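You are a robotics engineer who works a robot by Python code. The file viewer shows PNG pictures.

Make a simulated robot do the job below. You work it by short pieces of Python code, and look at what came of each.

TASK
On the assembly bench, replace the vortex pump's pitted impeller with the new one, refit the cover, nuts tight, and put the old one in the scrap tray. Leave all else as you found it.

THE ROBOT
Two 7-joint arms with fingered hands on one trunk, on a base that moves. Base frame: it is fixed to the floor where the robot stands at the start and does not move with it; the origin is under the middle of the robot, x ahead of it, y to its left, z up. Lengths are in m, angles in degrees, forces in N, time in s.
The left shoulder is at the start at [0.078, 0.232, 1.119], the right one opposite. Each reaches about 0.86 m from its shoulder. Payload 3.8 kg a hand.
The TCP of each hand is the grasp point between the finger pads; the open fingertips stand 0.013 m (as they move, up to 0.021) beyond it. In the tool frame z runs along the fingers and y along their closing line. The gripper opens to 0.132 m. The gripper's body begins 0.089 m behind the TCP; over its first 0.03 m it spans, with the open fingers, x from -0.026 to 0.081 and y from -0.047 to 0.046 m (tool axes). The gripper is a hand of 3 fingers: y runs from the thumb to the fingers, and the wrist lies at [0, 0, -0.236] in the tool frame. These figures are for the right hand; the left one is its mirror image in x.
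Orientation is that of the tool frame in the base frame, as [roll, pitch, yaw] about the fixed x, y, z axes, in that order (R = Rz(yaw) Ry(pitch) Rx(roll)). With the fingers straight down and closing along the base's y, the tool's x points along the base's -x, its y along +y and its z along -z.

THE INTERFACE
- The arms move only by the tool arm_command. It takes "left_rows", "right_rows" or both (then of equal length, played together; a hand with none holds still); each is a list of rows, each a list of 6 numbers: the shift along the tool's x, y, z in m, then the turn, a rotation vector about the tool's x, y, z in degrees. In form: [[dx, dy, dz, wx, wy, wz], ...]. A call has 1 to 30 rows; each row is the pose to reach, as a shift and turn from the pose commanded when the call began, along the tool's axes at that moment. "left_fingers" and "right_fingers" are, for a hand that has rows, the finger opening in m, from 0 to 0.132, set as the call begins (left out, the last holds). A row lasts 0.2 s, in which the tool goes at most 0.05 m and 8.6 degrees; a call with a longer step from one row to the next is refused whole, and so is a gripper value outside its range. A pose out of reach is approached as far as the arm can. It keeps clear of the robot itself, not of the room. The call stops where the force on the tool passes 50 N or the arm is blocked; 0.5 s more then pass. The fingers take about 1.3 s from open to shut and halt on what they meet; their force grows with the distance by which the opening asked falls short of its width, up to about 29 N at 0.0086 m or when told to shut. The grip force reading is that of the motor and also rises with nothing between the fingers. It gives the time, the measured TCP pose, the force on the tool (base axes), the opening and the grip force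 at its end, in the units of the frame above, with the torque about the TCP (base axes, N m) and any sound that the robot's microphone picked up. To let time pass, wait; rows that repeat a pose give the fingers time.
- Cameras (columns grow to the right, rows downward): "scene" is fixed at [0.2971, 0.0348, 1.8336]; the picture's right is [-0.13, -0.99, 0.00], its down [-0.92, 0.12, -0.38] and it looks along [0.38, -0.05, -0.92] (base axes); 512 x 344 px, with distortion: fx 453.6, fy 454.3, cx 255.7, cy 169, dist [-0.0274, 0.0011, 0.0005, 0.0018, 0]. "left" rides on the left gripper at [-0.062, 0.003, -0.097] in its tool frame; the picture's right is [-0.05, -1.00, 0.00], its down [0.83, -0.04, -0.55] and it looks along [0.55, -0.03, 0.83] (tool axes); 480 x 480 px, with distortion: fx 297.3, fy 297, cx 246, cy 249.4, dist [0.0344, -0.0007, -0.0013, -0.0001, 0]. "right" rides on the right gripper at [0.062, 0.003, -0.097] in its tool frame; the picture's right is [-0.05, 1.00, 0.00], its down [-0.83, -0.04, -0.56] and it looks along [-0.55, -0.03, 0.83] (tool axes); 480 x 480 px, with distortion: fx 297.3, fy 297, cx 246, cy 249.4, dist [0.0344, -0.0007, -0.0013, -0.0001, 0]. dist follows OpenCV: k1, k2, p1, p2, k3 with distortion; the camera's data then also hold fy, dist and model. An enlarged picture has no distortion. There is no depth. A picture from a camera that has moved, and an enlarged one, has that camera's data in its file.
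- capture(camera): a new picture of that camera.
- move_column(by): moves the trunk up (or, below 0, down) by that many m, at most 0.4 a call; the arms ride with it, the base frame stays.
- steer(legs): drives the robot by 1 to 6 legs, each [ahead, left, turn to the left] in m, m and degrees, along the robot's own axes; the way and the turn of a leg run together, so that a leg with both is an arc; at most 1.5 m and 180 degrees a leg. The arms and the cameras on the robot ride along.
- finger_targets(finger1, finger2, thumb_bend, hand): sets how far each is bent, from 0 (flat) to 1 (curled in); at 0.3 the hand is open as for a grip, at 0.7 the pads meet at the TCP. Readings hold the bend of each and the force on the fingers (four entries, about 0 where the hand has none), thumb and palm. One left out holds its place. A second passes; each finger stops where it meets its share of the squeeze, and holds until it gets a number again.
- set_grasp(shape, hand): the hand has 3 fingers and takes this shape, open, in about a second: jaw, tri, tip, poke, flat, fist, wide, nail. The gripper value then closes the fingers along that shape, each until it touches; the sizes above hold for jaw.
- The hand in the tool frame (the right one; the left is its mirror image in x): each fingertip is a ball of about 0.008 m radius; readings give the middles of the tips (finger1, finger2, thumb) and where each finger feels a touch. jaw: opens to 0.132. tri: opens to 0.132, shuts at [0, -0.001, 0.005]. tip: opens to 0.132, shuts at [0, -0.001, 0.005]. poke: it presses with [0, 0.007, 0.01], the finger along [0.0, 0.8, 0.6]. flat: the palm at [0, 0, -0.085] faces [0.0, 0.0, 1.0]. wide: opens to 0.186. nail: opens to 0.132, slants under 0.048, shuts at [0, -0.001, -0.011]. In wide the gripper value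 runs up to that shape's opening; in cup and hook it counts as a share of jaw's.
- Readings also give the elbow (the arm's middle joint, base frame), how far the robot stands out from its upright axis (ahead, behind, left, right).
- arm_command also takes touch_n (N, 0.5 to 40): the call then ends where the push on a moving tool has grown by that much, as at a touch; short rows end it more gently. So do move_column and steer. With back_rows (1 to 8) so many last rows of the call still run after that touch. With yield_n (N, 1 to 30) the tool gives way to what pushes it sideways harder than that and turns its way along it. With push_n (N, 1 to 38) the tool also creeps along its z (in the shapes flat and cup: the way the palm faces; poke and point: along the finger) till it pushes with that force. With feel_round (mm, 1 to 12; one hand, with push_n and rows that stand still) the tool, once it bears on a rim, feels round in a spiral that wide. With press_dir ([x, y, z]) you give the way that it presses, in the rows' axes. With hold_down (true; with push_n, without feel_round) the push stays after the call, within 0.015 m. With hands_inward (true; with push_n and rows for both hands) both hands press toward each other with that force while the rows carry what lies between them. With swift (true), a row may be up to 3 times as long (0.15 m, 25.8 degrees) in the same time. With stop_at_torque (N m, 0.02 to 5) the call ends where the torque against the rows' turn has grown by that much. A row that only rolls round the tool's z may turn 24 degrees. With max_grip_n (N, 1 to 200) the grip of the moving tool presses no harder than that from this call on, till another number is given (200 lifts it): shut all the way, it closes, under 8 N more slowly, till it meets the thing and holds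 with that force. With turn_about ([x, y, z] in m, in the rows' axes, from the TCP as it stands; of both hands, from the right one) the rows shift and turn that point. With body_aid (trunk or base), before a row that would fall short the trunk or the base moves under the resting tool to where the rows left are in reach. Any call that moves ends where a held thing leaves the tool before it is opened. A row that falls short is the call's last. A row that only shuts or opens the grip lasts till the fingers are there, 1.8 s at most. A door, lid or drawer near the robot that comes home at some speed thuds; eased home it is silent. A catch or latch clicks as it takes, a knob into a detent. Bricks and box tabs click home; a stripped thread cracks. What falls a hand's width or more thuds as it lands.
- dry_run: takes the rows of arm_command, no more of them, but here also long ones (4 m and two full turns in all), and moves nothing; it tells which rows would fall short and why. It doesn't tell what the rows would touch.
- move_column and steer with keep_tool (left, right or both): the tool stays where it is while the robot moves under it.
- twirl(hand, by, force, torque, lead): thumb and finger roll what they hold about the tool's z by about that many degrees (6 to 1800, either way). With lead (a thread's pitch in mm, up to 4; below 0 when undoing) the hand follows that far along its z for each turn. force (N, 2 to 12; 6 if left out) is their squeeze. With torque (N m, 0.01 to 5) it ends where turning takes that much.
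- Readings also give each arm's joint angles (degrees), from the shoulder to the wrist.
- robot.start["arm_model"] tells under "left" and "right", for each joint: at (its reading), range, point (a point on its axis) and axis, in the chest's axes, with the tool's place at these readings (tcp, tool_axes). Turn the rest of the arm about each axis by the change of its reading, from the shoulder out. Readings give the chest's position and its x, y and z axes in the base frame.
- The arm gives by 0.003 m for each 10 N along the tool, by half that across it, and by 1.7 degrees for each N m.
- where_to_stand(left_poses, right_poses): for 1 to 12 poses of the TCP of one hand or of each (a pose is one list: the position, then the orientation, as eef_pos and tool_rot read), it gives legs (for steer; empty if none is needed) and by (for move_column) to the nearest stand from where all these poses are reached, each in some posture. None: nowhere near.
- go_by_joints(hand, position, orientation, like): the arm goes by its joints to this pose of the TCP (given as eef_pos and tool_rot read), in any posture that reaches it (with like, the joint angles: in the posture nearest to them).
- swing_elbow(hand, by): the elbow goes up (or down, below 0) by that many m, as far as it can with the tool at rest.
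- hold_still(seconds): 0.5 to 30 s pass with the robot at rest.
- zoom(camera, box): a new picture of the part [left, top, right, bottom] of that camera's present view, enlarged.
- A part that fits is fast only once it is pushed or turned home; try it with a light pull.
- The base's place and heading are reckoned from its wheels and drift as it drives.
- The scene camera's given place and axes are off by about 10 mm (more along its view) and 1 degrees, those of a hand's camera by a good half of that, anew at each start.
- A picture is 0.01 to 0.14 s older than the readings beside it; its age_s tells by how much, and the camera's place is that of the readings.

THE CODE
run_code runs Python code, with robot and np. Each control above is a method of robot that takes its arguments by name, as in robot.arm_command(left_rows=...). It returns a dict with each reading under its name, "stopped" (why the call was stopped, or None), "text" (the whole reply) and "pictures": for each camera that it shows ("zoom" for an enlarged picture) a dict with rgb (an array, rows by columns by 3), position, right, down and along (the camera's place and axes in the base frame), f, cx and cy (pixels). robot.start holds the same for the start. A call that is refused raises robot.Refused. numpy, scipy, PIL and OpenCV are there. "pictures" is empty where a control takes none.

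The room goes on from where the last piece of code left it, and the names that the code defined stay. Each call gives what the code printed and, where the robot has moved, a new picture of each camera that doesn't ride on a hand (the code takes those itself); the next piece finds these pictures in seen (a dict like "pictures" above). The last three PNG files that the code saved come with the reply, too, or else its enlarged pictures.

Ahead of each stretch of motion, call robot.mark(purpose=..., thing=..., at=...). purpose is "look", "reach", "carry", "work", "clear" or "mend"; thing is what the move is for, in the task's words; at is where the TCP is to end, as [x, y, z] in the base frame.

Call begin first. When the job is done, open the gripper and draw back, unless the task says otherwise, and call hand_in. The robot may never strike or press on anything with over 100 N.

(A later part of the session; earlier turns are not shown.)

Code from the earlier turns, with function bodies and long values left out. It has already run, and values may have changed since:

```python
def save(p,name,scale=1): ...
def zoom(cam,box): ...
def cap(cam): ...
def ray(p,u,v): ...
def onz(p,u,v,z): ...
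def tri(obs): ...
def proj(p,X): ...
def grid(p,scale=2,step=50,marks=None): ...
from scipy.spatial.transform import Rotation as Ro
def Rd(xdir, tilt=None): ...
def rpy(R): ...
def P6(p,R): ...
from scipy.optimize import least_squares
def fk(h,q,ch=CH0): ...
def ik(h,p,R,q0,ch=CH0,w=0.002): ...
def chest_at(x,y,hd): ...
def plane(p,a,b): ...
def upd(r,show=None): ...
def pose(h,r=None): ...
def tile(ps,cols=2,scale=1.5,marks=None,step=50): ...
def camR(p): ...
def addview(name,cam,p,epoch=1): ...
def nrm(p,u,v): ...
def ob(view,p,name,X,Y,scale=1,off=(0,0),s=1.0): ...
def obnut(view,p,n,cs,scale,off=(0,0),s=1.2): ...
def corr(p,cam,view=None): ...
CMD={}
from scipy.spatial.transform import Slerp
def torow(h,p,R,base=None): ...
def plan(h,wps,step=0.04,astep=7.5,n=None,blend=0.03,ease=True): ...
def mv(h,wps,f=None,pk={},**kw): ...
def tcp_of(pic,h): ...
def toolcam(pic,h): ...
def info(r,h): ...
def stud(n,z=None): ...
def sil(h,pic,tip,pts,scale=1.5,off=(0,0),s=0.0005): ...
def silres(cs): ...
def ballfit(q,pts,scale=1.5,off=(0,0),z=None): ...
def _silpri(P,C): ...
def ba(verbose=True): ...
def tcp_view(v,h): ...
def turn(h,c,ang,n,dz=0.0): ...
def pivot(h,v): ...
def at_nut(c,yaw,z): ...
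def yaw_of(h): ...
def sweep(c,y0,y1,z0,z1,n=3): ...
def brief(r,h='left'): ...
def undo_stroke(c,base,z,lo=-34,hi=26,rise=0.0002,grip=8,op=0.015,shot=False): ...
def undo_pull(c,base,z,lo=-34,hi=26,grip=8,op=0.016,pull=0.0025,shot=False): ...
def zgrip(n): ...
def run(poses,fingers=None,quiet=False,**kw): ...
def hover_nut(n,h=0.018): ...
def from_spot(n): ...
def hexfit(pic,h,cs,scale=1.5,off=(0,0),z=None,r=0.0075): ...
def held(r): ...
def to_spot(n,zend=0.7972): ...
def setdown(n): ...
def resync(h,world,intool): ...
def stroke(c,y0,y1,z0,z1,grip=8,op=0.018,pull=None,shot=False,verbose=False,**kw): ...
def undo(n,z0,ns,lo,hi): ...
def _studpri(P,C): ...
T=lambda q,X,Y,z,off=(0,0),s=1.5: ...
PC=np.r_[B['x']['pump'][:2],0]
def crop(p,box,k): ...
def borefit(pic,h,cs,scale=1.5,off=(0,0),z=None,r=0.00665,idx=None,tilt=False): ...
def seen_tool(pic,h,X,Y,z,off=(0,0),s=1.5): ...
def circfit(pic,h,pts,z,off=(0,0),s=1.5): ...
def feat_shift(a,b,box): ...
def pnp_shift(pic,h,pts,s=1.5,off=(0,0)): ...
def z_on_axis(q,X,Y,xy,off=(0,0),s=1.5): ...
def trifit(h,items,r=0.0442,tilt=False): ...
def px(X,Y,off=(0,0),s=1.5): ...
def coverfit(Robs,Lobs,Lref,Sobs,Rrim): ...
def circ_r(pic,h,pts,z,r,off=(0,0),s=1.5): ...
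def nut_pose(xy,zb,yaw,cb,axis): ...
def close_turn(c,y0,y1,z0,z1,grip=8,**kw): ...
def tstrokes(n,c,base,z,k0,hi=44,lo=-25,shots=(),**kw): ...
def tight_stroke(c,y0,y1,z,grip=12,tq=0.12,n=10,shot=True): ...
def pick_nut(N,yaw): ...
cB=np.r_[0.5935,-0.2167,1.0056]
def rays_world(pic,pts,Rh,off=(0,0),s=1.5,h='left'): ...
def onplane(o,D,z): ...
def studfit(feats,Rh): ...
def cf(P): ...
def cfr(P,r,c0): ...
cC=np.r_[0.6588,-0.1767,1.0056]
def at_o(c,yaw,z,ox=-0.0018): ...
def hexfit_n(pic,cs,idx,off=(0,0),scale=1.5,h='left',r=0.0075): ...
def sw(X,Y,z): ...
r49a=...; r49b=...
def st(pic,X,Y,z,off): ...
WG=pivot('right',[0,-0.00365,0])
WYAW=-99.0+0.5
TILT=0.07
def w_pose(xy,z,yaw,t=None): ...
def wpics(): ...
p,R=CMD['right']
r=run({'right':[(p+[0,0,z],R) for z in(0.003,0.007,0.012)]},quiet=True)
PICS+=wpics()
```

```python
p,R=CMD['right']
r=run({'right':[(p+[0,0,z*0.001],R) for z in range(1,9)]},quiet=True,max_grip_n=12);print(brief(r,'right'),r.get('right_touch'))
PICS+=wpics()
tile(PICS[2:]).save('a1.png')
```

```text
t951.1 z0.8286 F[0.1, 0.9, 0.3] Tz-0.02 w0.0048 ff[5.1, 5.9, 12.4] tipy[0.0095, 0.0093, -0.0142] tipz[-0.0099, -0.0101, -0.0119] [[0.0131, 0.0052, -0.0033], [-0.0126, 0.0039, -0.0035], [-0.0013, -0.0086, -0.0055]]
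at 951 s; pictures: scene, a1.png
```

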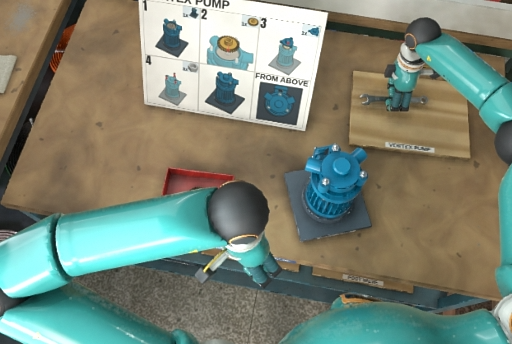

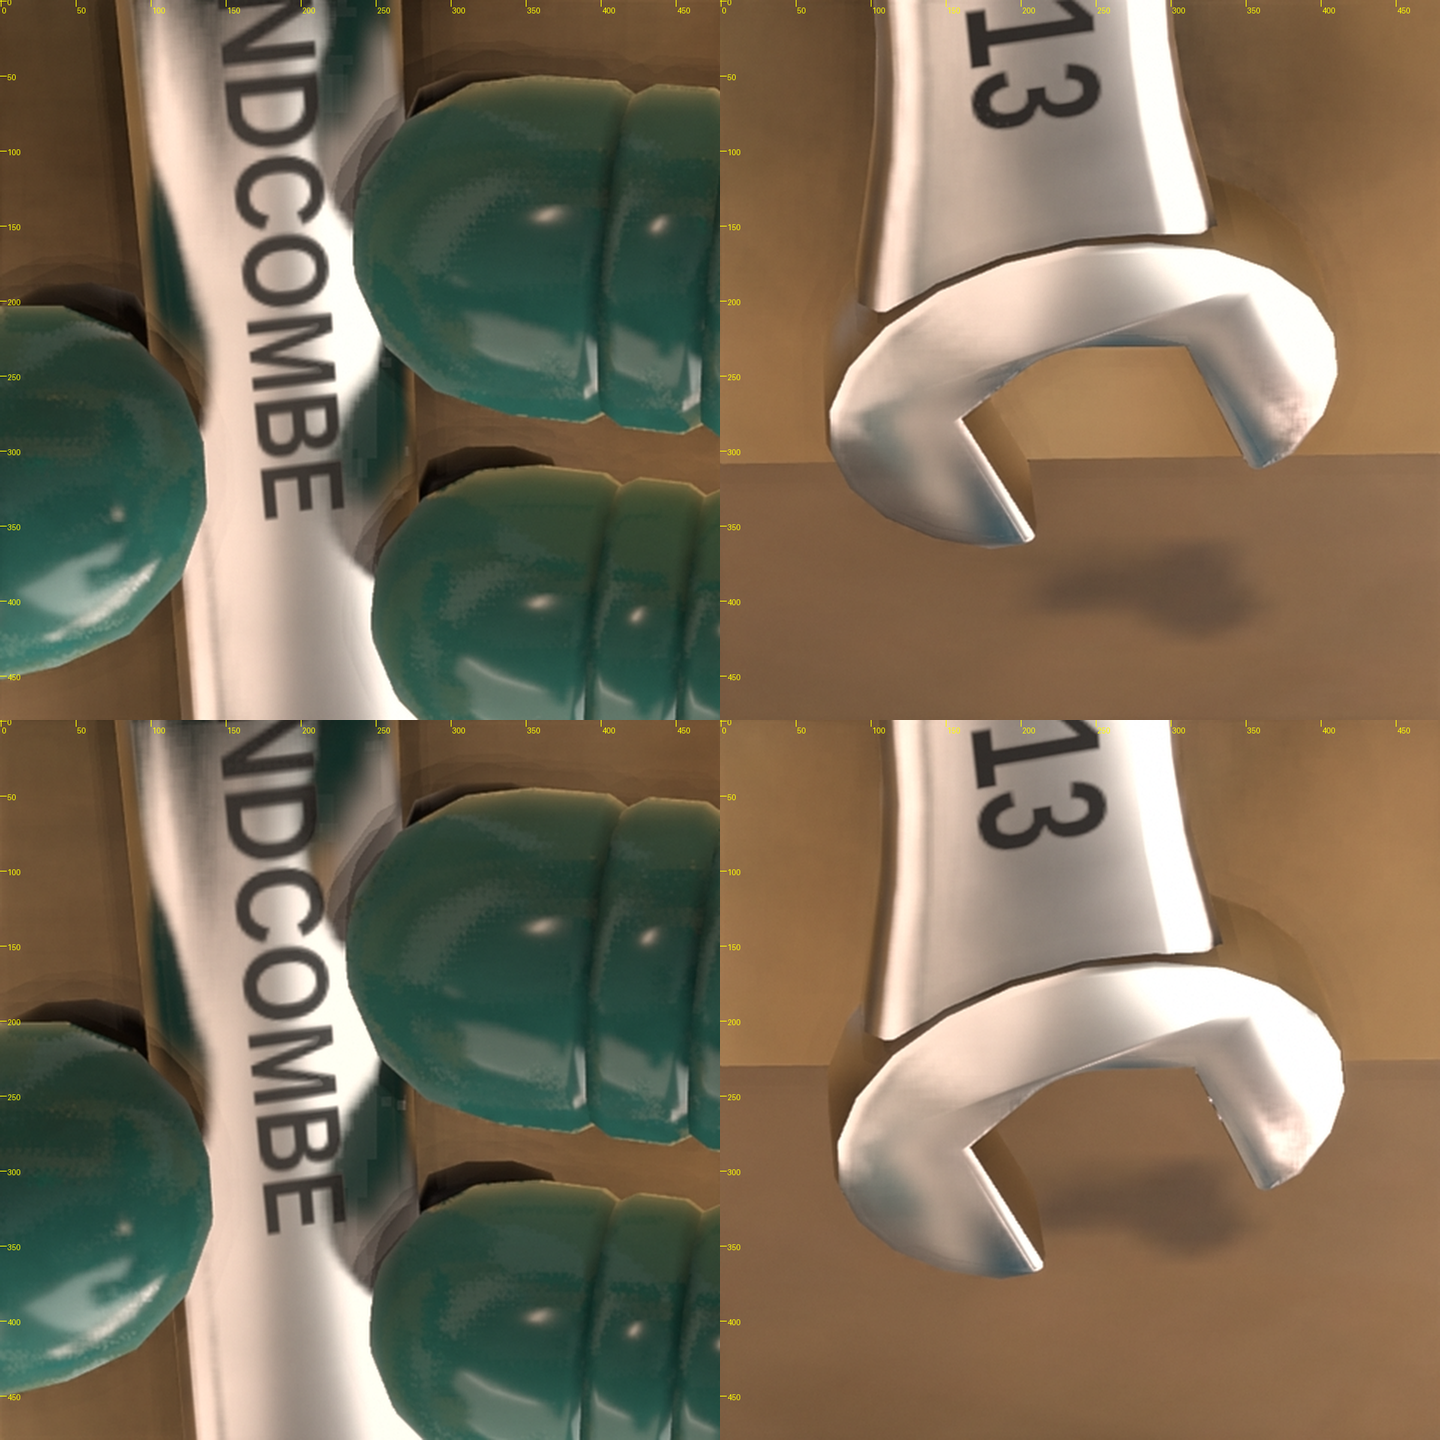

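```python
zt_=0.004
Wm={}
for k,(X,Y) in dict(J0=(234,1225),J1=(307,1350),J2=(449,1183),J3=(516,1307)).items(): Wm[k]=st(r49b,X,Y,zt_,(0,720))
for k,(X,Y) in dict(E0=(968,692),E1=(1035,689),D0=(925,320),D1=(1003,313)).items(): Wm[k]=st(r49a,X,Y,zt_-0.0001,(720,0))
# wrench frame: origin where the nut's axis sits in the jaw, on the head's top face; x to the ring, z down
jd=(Wm['J1']-Wm['J0'])/np.linalg.norm(Wm['J1']-Wm['J0'])+(Wm['J3']-Wm['J2'])/np.linalg.norm(Wm['J3']-Wm['J2']);jd/=np.linalg.norm(jd)
O=(Wm['J0']+Wm['J2'])/2+0.004*jd
thr=st(r49b,335,1171,zt_,(0,720));print('jaw dir',jd,np.degrees(np.arctan2(jd[1],-jd[0])),'O',O,'throat',(thr-O)@jd,'tips',(Wm['J1']-O)@jd,(Wm['J3']-O)@jd)
Wm={k:v-O for k,v in Wm.items()}
def wfit(obs,x0=None):
    """obs: list of (pic,off,{name:(X,Y)})"""
    def f(x):
        R=Ro.from_rotvec(x[3:]).as_matrix();out=[]
        for pic,off,d in obs:
            q=toolcam(pic,'right');P=np.array([x[:3]+R@Wm[k] for k in d]);uv=np.array([((X-off[0])/1.5-.5,(Y-off[1])/1.5-.5) for X,Y in d.values()])
            out+=list((proj(q,P)-uv).ravel()*1.5)
        return np.array(out)
    s=least_squares(f,np.r_[-0.07,0,-0.007,0,0,0] if x0 is None else x0,x_scale=[1e-3]*3+[0.02]*3)
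    sd=np.sqrt(np.diag(np.linalg.inv(s.jac.T@s.jac)))*2
    print('O',np.round(s.x[:3]*1e3,1),'rot',np.round(np.degrees(s.x[3:]),1),'err',round(np.abs(s.fun).max(),1),'sd',np.round(sd[:3]*1e3,2),np.round(np.degrees(sd[3:]),1));return s.x
xa=wfit([(PICS[0],(0,0),dict(E0=(253,543),E1=(335,539),D0=(211,107),D1=(304,97))),(PICS[1],(720,0),dict(J0=(945,429),J1=(1023,547),J2=(1180,373),J3=(1247,492)))])
xb=wfit([(PICS[2],(0,0),dict(E0=(263,519),E1=(344,514),D0=(222,88),D1=(315,77))),(PICS[3],(720,0),dict(J0=(958,420),J1=(1034,538),J2=(1186,346),J3=(1253,466)))])
xc=wfit([(PICS[4],(0,720),dict(E0=(267,1234),E1=(345,1230),D0=(223,800),D1=(316,790))),(PICS[5],(720,720),dict(J0=(964,1149),J1=(1043,1268),J2=(1195,1068),J3=(1262,1186)))])
```

```text
jaw dir [-0.9605  0.2781  0.    ] 16.14883539980536 O [-0.07   -0.0017  0.004 ] throat -0.007162419527098051 tips 0.00967353387995518 0.009578266632254397
O [-69.   -1.5  -9.2] rot [4.  0.7 0.9] err 2.8 sd [0.36 0.06 0.22] [0.5 0.2 0.1]
O [-69.9  -1.   -7.6] rot [ 8.3 -0.6  0.8] err 2.9 sd [0.36 0.06 0.23] [0.5 0.3 0.1]
O [-69.6  -0.5  -8.1] rot [10.  -1.1  0.6] err 4.0 sd [0.35 0.06 0.22] [0.5 0.3 0.1]
at 951 s; pictures: none, as the robot has not moved
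```

```python
WX=xc.copy();JD=jd.copy();JA=16.1
def hand_for(Ow,psi,x=None):
    x=WX if x is None else x
    R=Rd(psi)@Ro.from_rotvec(x[3:]).as_matrix().T;return (np.array(Ow,float)-R@x[:3],R)
def at_w(c,psi,back=0.0,z=1.0062,side=0.0):
    R=Rd(psi);n=np.array([-JD[1],JD[0],0])
    return hand_for(np.r_[c[:2],z]-R@(JD*back)+R@(n*side),psi)
cA=np.r_[0.5921,-0.1398,1.0056]
CN={'A':cA.copy(),'B':cB.copy(),'C':cC.copy()}
def wy(p,psi): return (np.array(p,float),hand_for([0,0,0],psi)[1])
p=CMD['right'][0]
goal=at_w(cA,93.1,0.021,1.009)
wps=[wy(p+[-0.004,0.004,0.04],-97),wy([0.80,-0.35,0.98],-60),wy([0.74,-0.26,1.042],-15),wy([0.67,-0.12,1.045],45),wy(np.r_[goal[0][:2],1.035],90),goal]
psA=plan('right',wps,step=0.026,astep=6.5,blend=0.02);print(len(psA))
sub=psA[1::2]+[at_w(cA,93.1)]+[at_w(cA,y) for y in(75,55,35)]+[at_w(cA,35,0.02)]+[at_w(cC,6.6,0.02),at_w(cC,-50),at_w(cB,-39),at_w(cB,-95)]
print(len(sub),robot.dry_run(right_rows=[torow('right',*x) for x in sub])['text'][:700])
# nearest approach of the spanner's ends to the pump
for P,R in psA[::3]:
    Ow=P+R@WX[:3];rg=P+R@(WX[:3]+Ro.from_rotvec(WX[3:]).as_matrix()@[0.152,0,0])
    print(np.round(P,3),'jaw',np.round(Ow,3),round(np.linalg.norm(Ow[:2]-PC[:2]),3),'ring',np.round(rg,3))
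lA=zoom('left',[190,345,310,435]);tile([lA]).save('a1.png')
```

```text
33
25 right hand would fall short: row 15, 16, 17, 18 (row 15: joint 1, 7 at its end (1 is at the shoulder); short by 0.008 m and 79.0 degrees; another posture of the arm reaches the last pose; with body_aid the robot looks for a place from which the rows are in reach)
right fingertips at the last pose, as now bent (base frame): [[0.576, -0.296, 1.01], [0.578, -0.272, 1.009], [0.601, -0.286, 1.007]]
[ 0.844 -0.391  0.842] jaw [ 0.854 -0.322  0.85 ] 0.28 ring [ 0.832 -0.473  0.848]
[ 0.827 -0.376  0.906] jaw [ 0.822 -0.306  0.913] 0.243 ring [ 0.836 -0.457  0.913]
[ 0.806 -0.356  0.964] jaw [ 0.778 -0.292  0.97 ] 0.199 ring [ 0.841 -0.43   0.97 ]
[ 0.782 -0.322  0.999] jaw [ 0.734 -0.271  1.006] 0.151 ring [ 0.839 -0.381  1.006]
[ 0.756 -0.284  1.026] jaw [ 0.694 -0.251  1.032] 0.108 ring [ 0.83  -0.32   1.032]
[ 0.731 -0.243  1.042] jaw [ 0.662 -0.233  1.049] 0.073 ring [ 0.813 -0.253  1.049]
[ 0.709 -0.198  1.043] jaw [ 0.64  -0.211  1.05 ] 0.042 ring [ 0.789 -0.181  1.05 ]
[ 0.687 -0.153  1.044] jaw [ 0.626 -0.188  1.051] 0.015 ring [ 0.757 -0.11   1.051]
[ 0.66  -0.112  1.044] jaw [ 0.615 -0.165  1.05 ] 0.013 ring [ 0.712 -0.048  1.05 ]
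[ 0.623 -0.082  1.04 ] jaw [ 0.597 -0.147  1.046] 0.035 ring [ 0.651 -0.005  1.046]
[ 0.587 -0.054  1.032] jaw [ 0.584 -0.123  1.039] 0.062 ring [0.588 0.029 1.039]
at 951 s; pictures: scene, a1.png
```

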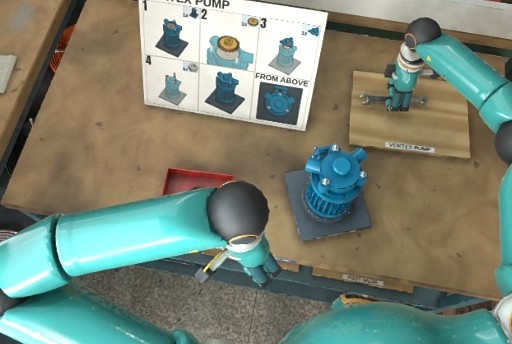

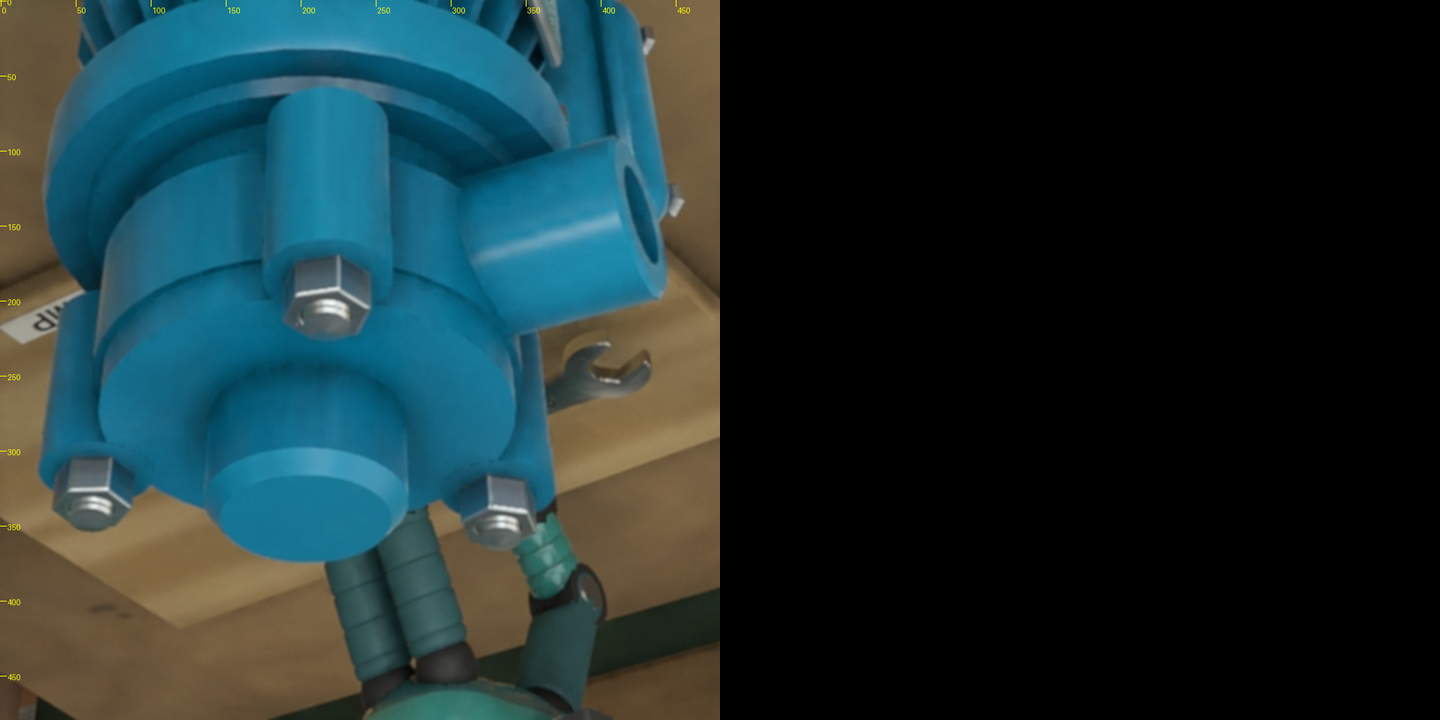

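```python
p=CMD['right'][0]
goal=at_w(cC,6.6,0.022,1.0095)
wps=[wy(p+[-0.004,0.004,0.04],-97),wy([0.815,-0.33,0.96],-62),wy([0.775,-0.225,1.022],-14),wy(np.r_[goal[0][:2]+[0.004,0],1.018],6.6),goal]
psC=plan('right',wps,step=0.024,astep=6.5,blend=0.016);print(len(psC))
sub=psC[2::3]+[goal,at_w(cC,6.6),at_w(cC,-50),at_w(cC,-50,0.02,1.03),at_w(cB,-39,0.02),at_w(cB,-39),at_w(cB,-95),at_w(cB,-95,0.02,1.03),at_w(cA,-147,0.02,1.03),at_w(cA,-147),at_w(cA,-175),at_w(cA,-202),at_w(cA,-202,0.02)]
print(len(sub),robot.dry_run(right_rows=[torow('right',*x) for x in sub])['text'][:700])
for P,R in psC[::2]:
    Ow=P+R@WX[:3];rg=P+R@(WX[:3]+Ro.from_rotvec(WX[3:]).as_matrix()@[0.152,0,0])
    print(np.round(P,3),'jaw',np.round(Ow,3),round(np.linalg.norm(Ow[:2]-PC[:2]),3),'ring',np.round(rg,3))
```

```text
20
19 right hand would fall short: row 18, 19 (row 18: joint 1, 7 at its end (1 is at the shoulder); short by 0.016 m and 14.0 degrees; another posture of the arm reaches the last pose; with body_aid the robot looks for a place from which the rows are in reach)
right fingertips at the last pose, as now bent (base frame): [[0.499, -0.097, 1.011], [0.521, -0.106, 1.01], [0.501, -0.124, 1.008]]
[ 0.844 -0.391  0.841] jaw [ 0.855 -0.323  0.849] 0.28 ring [ 0.832 -0.473  0.847]
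[ 0.837 -0.381  0.882] jaw [ 0.841 -0.311  0.888] 0.263 ring [ 0.835 -0.463  0.888]
[ 0.828 -0.36   0.914] jaw [ 0.817 -0.291  0.921] 0.231 ring [ 0.844 -0.441  0.921]
[ 0.819 -0.339  0.946] jaw [ 0.793 -0.274  0.953] 0.202 ring [ 0.852 -0.414  0.953]
[ 0.809 -0.314  0.969] jaw [ 0.77  -0.257  0.976] 0.174 ring [ 0.857 -0.381  0.976]
[ 0.799 -0.287  0.985] jaw [ 0.748 -0.239  0.992] 0.146 ring [ 0.86  -0.342  0.992]
[ 0.788 -0.26   1.002] jaw [ 0.728 -0.224  1.008] 0.122 ring [ 0.86  -0.3    1.008]
[ 0.778 -0.232  1.018] jaw [ 0.711 -0.21   1.024] 0.102 ring [ 0.857 -0.256  1.024]
[ 0.765 -0.197  1.02 ] jaw [ 0.696 -0.19   1.027] 0.081 ring [ 0.847 -0.202  1.027]
[ 0.752 -0.162  1.013] jaw [ 0.682 -0.169  1.019] 0.068 ring [ 0.833 -0.152  1.019]
at 951 s; pictures: scene
```

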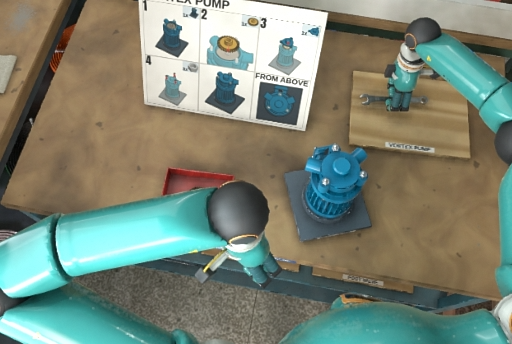

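```python
S=robot.capture(camera='scene')['pictures']['scene'];q=corr(S,'scene')
bl=onz(q,143.5,104.5,0.80);br=onz(q,303.5,130.5,0.80);print(bl,br)
e=(br-bl)/np.linalg.norm(br-bl)
o=np.array(q['position']);d=onz(q,327,10,0.9)-o
t=((br-o)@e)/(d@e);tr=o+t*d;print('top right',tr,np.linalg.norm(tr-br))
L=cap('left');ql=corr(L,'left')
print(proj(ql,np.array([br,tr,br+0.5*(tr-br)]))*1.5)
tile([L,zoom('scene',[240,0,400,140])]).save('a1.png')
```

```text
[0.9455 0.238  0.8   ] [ 0.8064 -0.1594  0.8   ]
top right [ 0.9079 -0.1949  1.1165] 0.33427408807049747
[[498.3288 484.6837]
 [667.5918 910.0827]
 [559.9028 640.8562]]
at 951 s; pictures: a1.png
```

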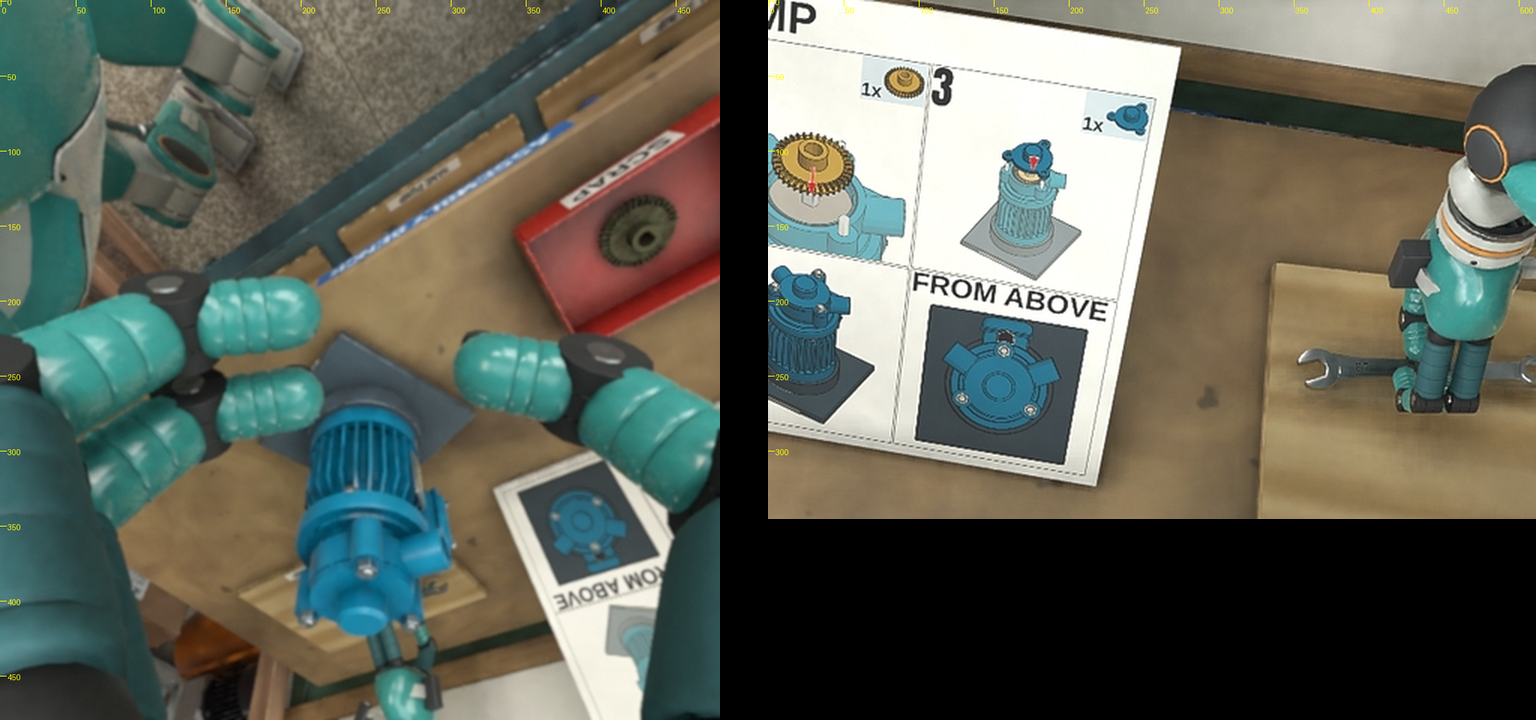

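```python
p=CMD['right'][0]
goal=at_w(cC,6.6,0.023,1.0095)
wps=[wy(p+[-0.004,0.004,0.04],-97),wy([0.805,-0.33,0.96],-65),wy([0.76,-0.23,1.022],-20),wy(np.r_[goal[0][:2]+[0.001,-0.003],1.016],6.0),goal]
psC=plan('right',wps,step=0.022,astep=6,blend=0.014)
print(len(psC),max((P+R@(WX[:3]+Ro.from_rotvec(WX[3:]).as_matrix()@[0.163,0,0]))[0] for P,R in psC if P[1]>-0.27))
robot.mark(purpose='carry',thing='spanner',at=[float(x) for x in goal[0]])
r=run({'right':psC});print(brief(r,'right'),r.get('right_touch'))
def wpics2(): return [zoom('right',[190,205,300,315]),zoom('right',[200,345,290,435])]
PICS.clear();PICS+=wpics2();PICS.append(zoom('left',[245,380,315,450]))
tile(PICS).save('a1.png')
```

```text
21 0.8519286215015288
t 955.7 stop None | p [ 0.7474 -0.1596  1.002 ] rot [170.2, -0.8, 7.1] F [0.5, 0.0, -1.0] T [-0.01, -0.02, 0.02] w 0.0041 g 11.9
t955.7 z1.0020 F[0.5, 0.0, -1.0] Tz0.02 w0.0041 ff[4.7, 6.0, 15.0] tipy[0.0089, 0.0084, -0.0147] tipz[-0.0101, -0.0099, -0.0112] [[0.0132, 0.0041, -0.0034], [-0.0123, 0.004, -0.0028], [-0.0012, -0.0103, -0.0046]]
at 956 s; pictures: scene, a1.png
```

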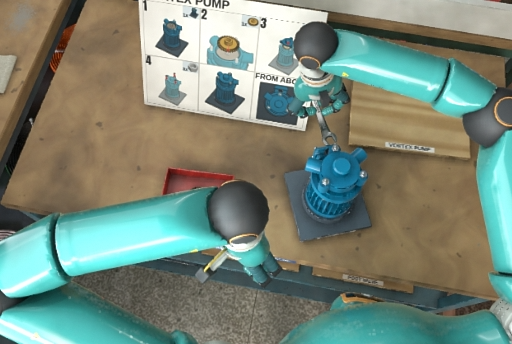

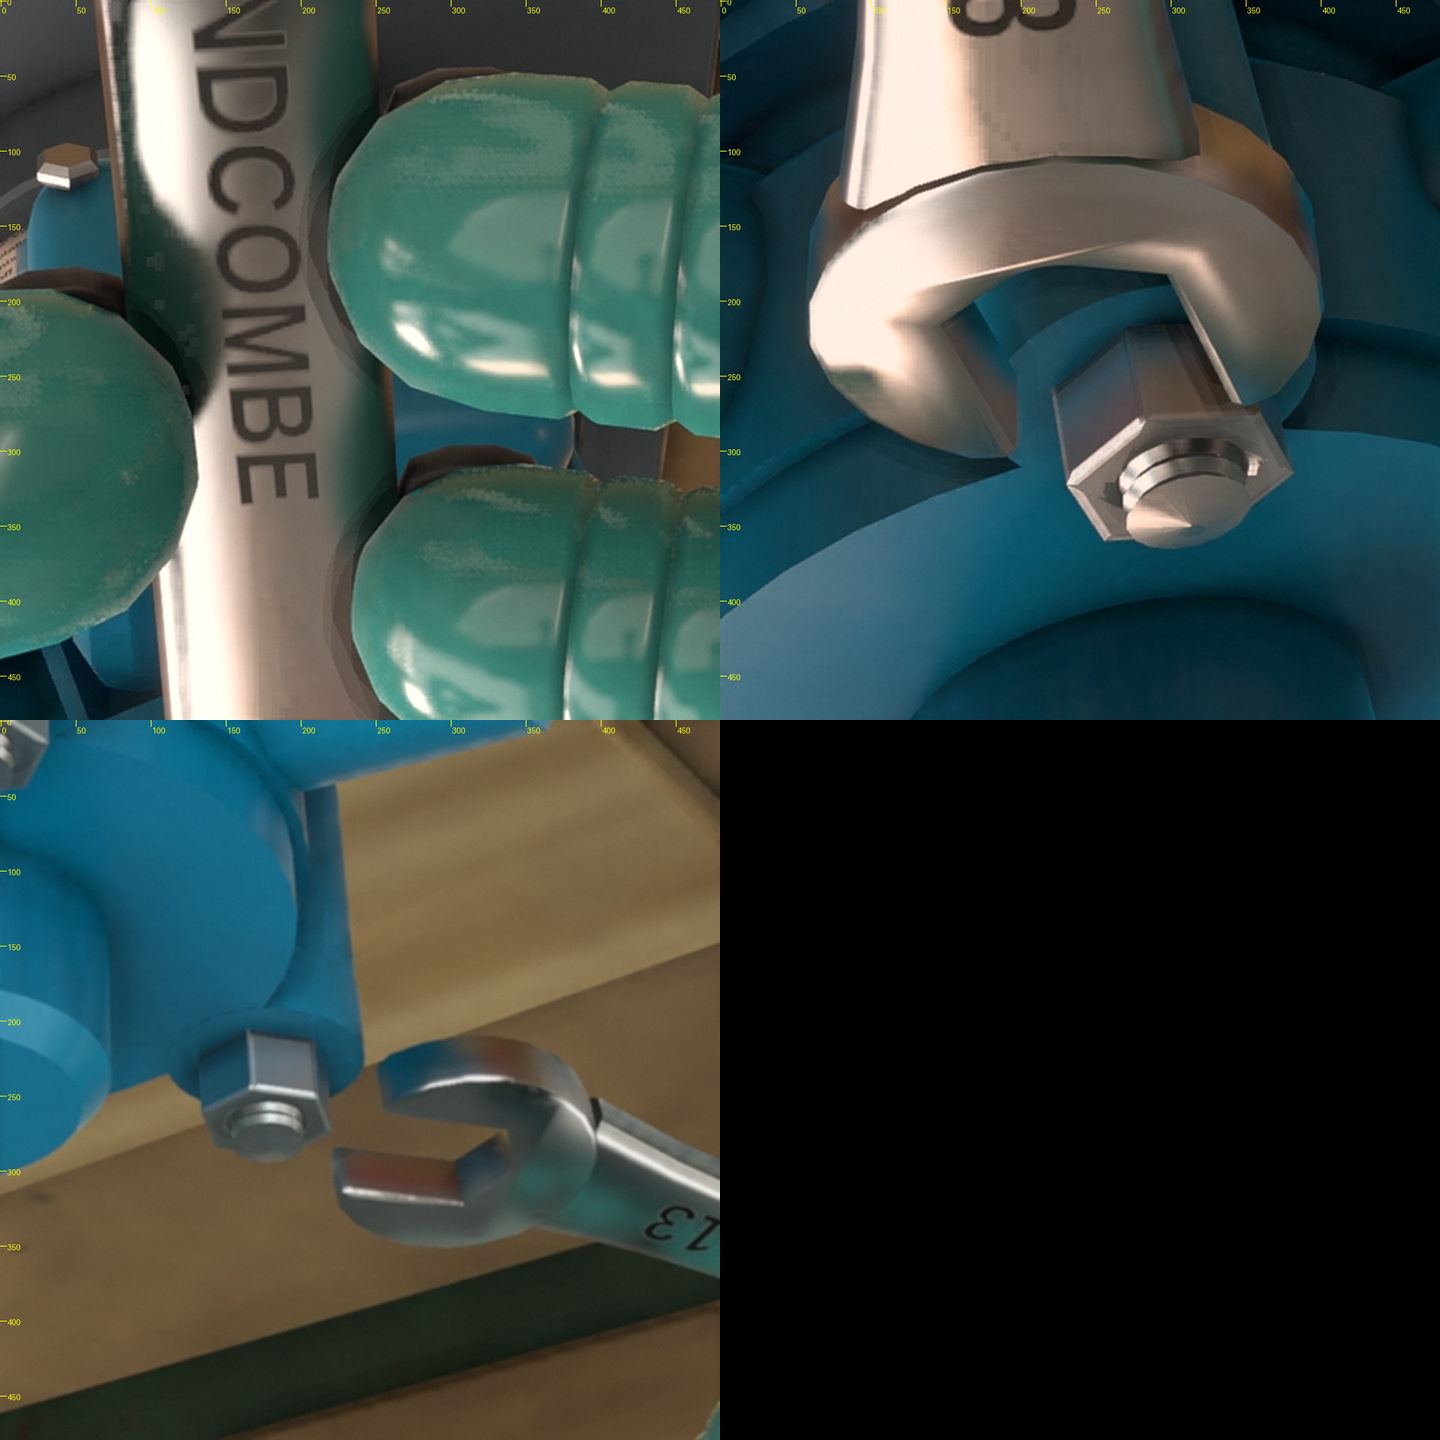

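```python
xd=wfit([(PICS[0],(0,0),dict(E0=(241,504),E1=(319,500),D0=(199,71),D1=(287,58))),(PICS[1],(720,0),dict(J0=(944,326),J1=(1016,452),J2=(1168,274),J3=(1236,402)))],xc)
for nm,x in(('a',xa),('b',xb),('c',xc),('d',xd)): print(nm,'top of shank at grip',np.round((x[:3]+Ro.from_rotvec(x[3:]).as_matrix()@[0.07,0,0])*1e3,2))
def nutfit(pic,cs,idx,Rh,off=(0,0),h='right',apex=None,guess=None):
    """upright nut; returns top centre relative to TCP in world axes, corner direction"""
    q=toolcam(pic,h);uv=np.array([((X-off[0])/1.5-.5,(Y-off[1])/1.5-.5) for X,Y in list(cs)+([apex] if apex else [])]);idx=np.array(idx);best=None
    for sg in(1,-1):
      for a0 in np.radians([0,90,180,270]):
        def f(x):
            a=x[3]+sg*idx*np.pi/3;P=np.c_[x[0]+0.0075*np.cos(a),x[1]+0.0075*np.sin(a),np.full(len(idx),x[2])]
            if apex: P=np.r_[P,[x[:3]+[0,0,0.0031]]]
            return (proj(q,P@Rh)-uv).ravel()*1.5
        s=least_squares(f,np.r_[Rh@[-0.09,0,-0.005] if guess is None else guess,a0],x_scale=[1e-3]*3+[0.1])
        if best is None or s.cost<best.cost: best=s
    return best.x[:3],np.degrees(best.x[3])%60,np.abs(best.fun).max()
Rh=CMD['right'][1]
n,a,e=nutfit(PICS[1],[(1142,416),(1067,485),(1106,541),(1294,470),(1258,405)],[0,1,2,4,5],Rh,(720,0),apex=(1189,527));print('nut rel TCP',n,a,e,'world',CMD['right'][0]+n)
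Ow=Rh@xd[:3];print('jaw rel TCP',Ow,'jaw-nut',(Ow-n)*1e3,'wrench rpy',rpy(Rh@Ro.from_rotvec(xd[3:]).as_matrix()))
# left camera: jaw corners and nut
ql=corr(PICS[2],'left');Rw_=Rh@Ro.from_rotvec(xd[3:]).as_matrix()
def lpix(P): return np.round((proj(ql,np.atleast_2d(P))+.5)*1.5+[0,720],0)
T0=CMD['right'][0]
print('left: nut apex',lpix(T0+n+[0,0,0.0031]),'J',lpix(np.array([T0+Ow+Rw_@Wm[k] for k in('J0','J1','J2','J3')])).tolist())
```

```text
O [-69.8  -2.   -7.5] rot [ 2.4 -1.6  0.7] err 5.1 sd [0.34 0.06 0.22] [0.5 0.3 0.1]
a top of shank at grip [  1.02  -0.3  -10.07]
b top of shank at grip [ 0.1 -0.  -6.8]
c top of shank at grip [ 0.38  0.13 -6.67]
d top of shank at grip [ 0.17 -1.23 -5.56]
nut rel TCP [-0.0864 -0.0136  0.0051] 24.597170336229233 4.850182996560477 world [ 0.663  -0.1744  1.008 ]
jaw rel TCP [-0.0698 -0.0056  0.0057] jaw-nut [16.6107  7.9825  0.6573] wrench rpy [172.4478   0.3717   6.397 ]
left: nut apex [[ 290. 1189.]] J [[508.0, 1150.0], [389.0, 1136.0], [463.0, 1226.0], [349.0, 1216.0]]
at 956 s; pictures: none, as the robot has not moved
```

```python
WX=xd.copy()
n=np.array([-0.0889,-0.0140,0.0034])
CMD['right']=(np.r_[cC[:2],1.0056]-n,CMD['right'][1]);print(CMD['right'][0])
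psi=7.3;zW=1.0060
robot.mark(purpose='work',thing='cover nut',at=[float(x) for x in at_w(cC,psi,0.001,zW)[0]])
ps=[at_w(cC,psi,b,z) for b,z in((0.019,1.0068),(0.015,zW),(0.011,zW),(0.0075,zW),(0.004,zW),(0.0012,zW))]
# share the levelling over the first two rows
p,R=CMD['right'];Rm=Slerp([0,1],Ro.from_matrix([R,ps[0][1]]))([0.6])[0].as_matrix()
ps[0]=(ps[0][0]+ps[0][1]@WX[:3]-Rm@WX[:3],Rm)
r=run({'right':ps},quiet=True,touch_n=2.5);print(brief(r,'right'),r.get('right_touch'))
PICS.clear();PICS+=wpics2();PICS.append(zoom('left',[245,380,315,450]))
tile(PICS).save('a1.png')
```

```text
[ 0.7477 -0.1627  1.0022]
t957.3 z0.9996 F[0.3, -1.1, -0.2] Tz0.01 w0.0035 ff[5.0, 6.4, 17.5] tipy[0.0089, 0.0084, -0.0147] tipz[-0.0101, -0.0099, -0.0112] [[0.0122, 0.0027, -0.0027], [-0.0119, 0.0032, -0.0029], [0.0005, -0.0089, -0.0029]]
at 957 s; pictures: scene, a1.png
```

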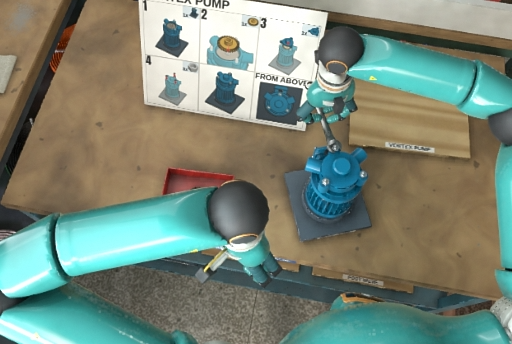

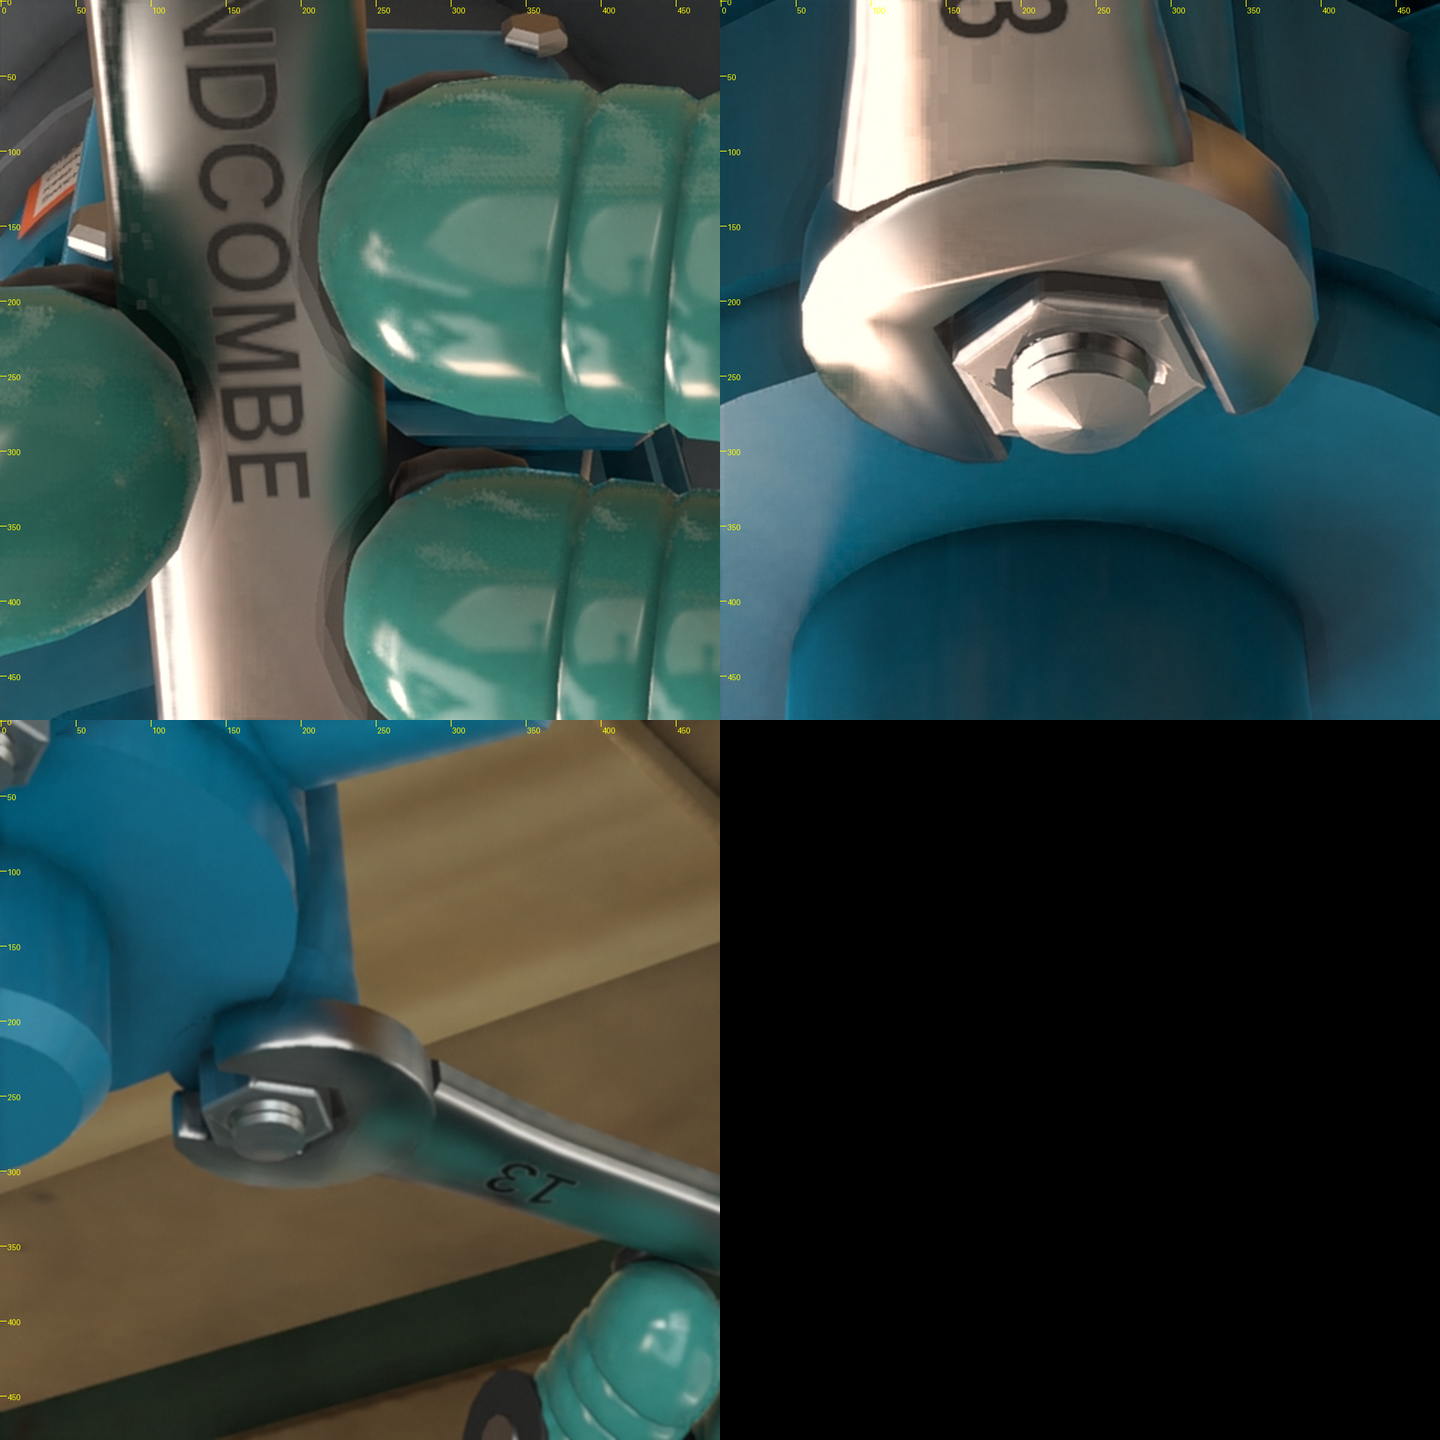

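```python
xe=wfit([(PICS[0],(0,0),dict(E0=(231,503),E1=(310,499),D0=(189,70),D1=(277,59))),(PICS[1],(720,0),dict(J0=(934,327),J1=(1008,457),J2=(1162,281),J3=(1227,410)))],xd)
Rh=CMD['right'][1]
n,a,e=nutfit(PICS[1],[(1040,304),(955,365),(1205,387),(1168,305)],[0,1,4,5],Rh,(720,0),apex=(1078,430),guess=Rh@xe[:3]);print('nut rel TCP',n,a,e,'jaw',Rh@xe[:3])
def wturn(c,dpsi,step=3.0,hold=2,**kw):
    N=int(np.ceil(abs(dpsi)/step));ps=turn('right',np.r_[c[:2],1.0],dpsi,N);ps+=[ps[-1]]*hold
    r=run({'right':ps},quiet=True,**kw);p=CMD['right'][0]
    F=np.array(r.get('right_mean force') or r['right_wrist_force']);d=p[:2]-c[:2]
    print('yaw',r['right_tool_rot'][2],'torque about nut %.3f'%(d[0]*F[1]-d[1]*F[0]+r['right_ft_torque'][2]),'F',F,brief(r,'right'),r.get('right_touch'),[l for l in r['text'].split('\n') if 'heard' in l or 'sound' in l]);return r
PICS.clear()
r=wturn(cC,-24,max_grip_n=15,touch_n=8)
PICS+=wpics2();PICS.append(zoom('left',[245,380,315,450]))
tile(PICS).save('a1.png')
```

```text
O [-70.   -2.5  -7.7] rot [ 1.1 -2.   0.6] err 4.3 sd [0.34 0.06 0.22] [0.5 0.3 0.1]
nut rel TCP [-0.0709 -0.0077  0.007 ] 23.586293953540896 8.172889538786237 jaw [-0.0699 -0.007   0.0056]
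yaw -16.3 torque about nut 0.382 F [ 4.68  2.67 -0.9 ] t959.5 z0.9990 F[4.2, 2.3, -0.3] Tz0.1 w0.0031 ff[5.8, 6.6, 25.5] tipy[0.0089, 0.0084, -0.0147] tipz[-0.0101, -0.0099, -0.0112] [[0.0072, 0.003, -0.0024], [-0.0158, 0.0036, -0.0031], [0.0013, -0.0104, -0.003]] []
at 960 s; pictures: scene, a1.png
```

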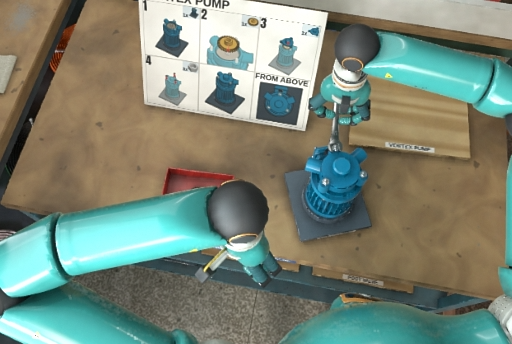

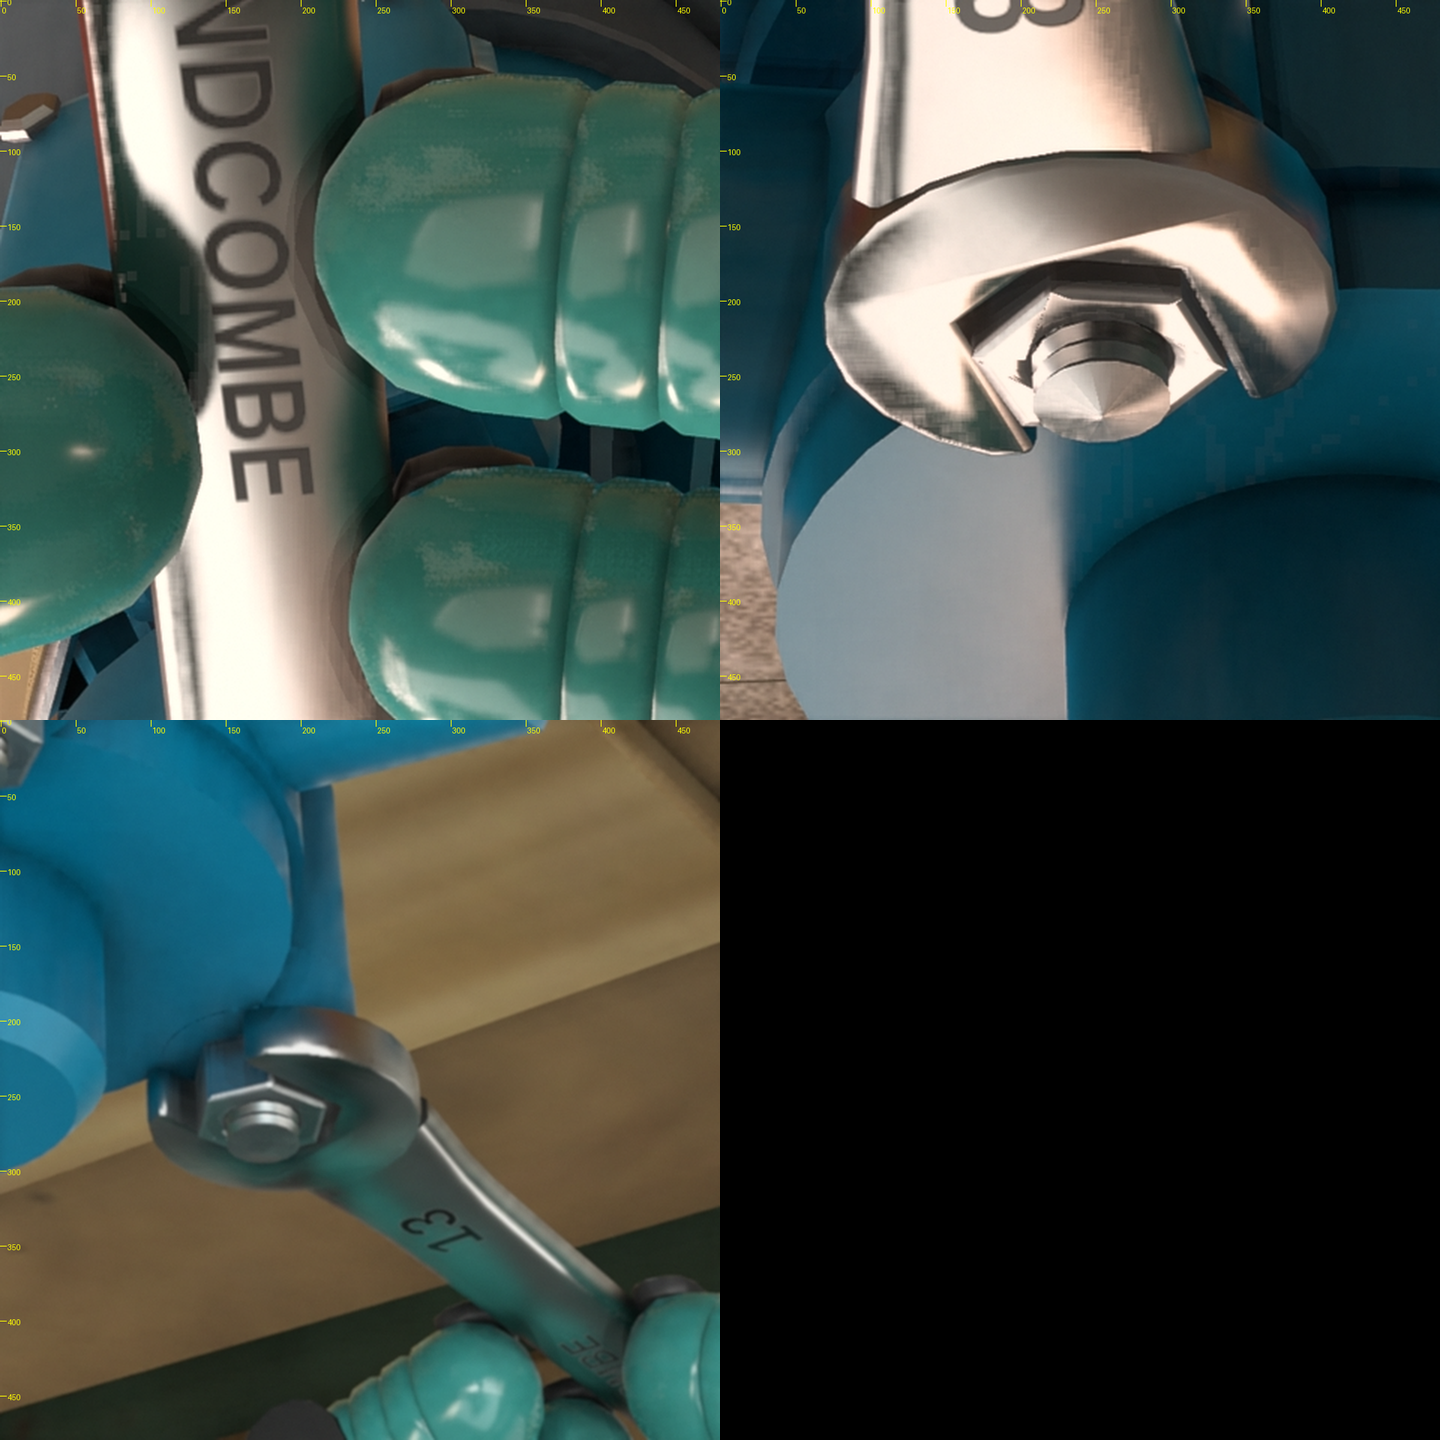

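```python
PICS.clear()
Rh=CMD['right'][1];cP=np.r_[cC[:2],1.0]
ps=turn('right',cP,-18,6);ps=[(P+R@np.array([0.0005,0,0])*min(1,(k+1)/2),R) for k,(P,R) in enumerate(ps)];ps+=[ps[-1]]*2
def wrun(ps,c,**kw):
    r=run({'right':ps},quiet=True,**kw);p=CMD['right'][0]
    F=np.array(r.get('right_mean force') or r['right_wrist_force']);d=p[:2]-c[:2]
    print('yaw',r['right_tool_rot'][2],'torque about nut %.3f'%(d[0]*F[1]-d[1]*F[0]+r['right_ft_torque'][2]),'F tool',np.round(CMD['right'][1].T@F,1),brief(r,'right'),r.get('right_touch'),[l for l in r['text'].split('\n') if 'heard' in l or 'sound' in l]);return r
r=wrun(ps,cC,touch_n=7)
PICS+=wpics2();PICS.append(zoom('left',[245,380,315,450]));PICS.append(zoom('left',[170,215,330,375]))
tile(PICS).save('a1.png')
```

```text
yaw -34.1 torque about nut 0.553 F tool [-0.2 -6.4  0.7] t961.3 z1.0000 F[3.5, 4.0, -0.7] Tz0.1 w0.0024 ff[2.5, 4.4, 22.8] tipy[0.0079, 0.0084, -0.0147] tipz[-0.0099, -0.0099, -0.0112] [[0.0066, 0.003, -0.0037], [-0.0158, 0.0036, -0.0032], [0.0018, -0.0108, -0.0026]] []
at 961 s; pictures: scene, a1.png
```

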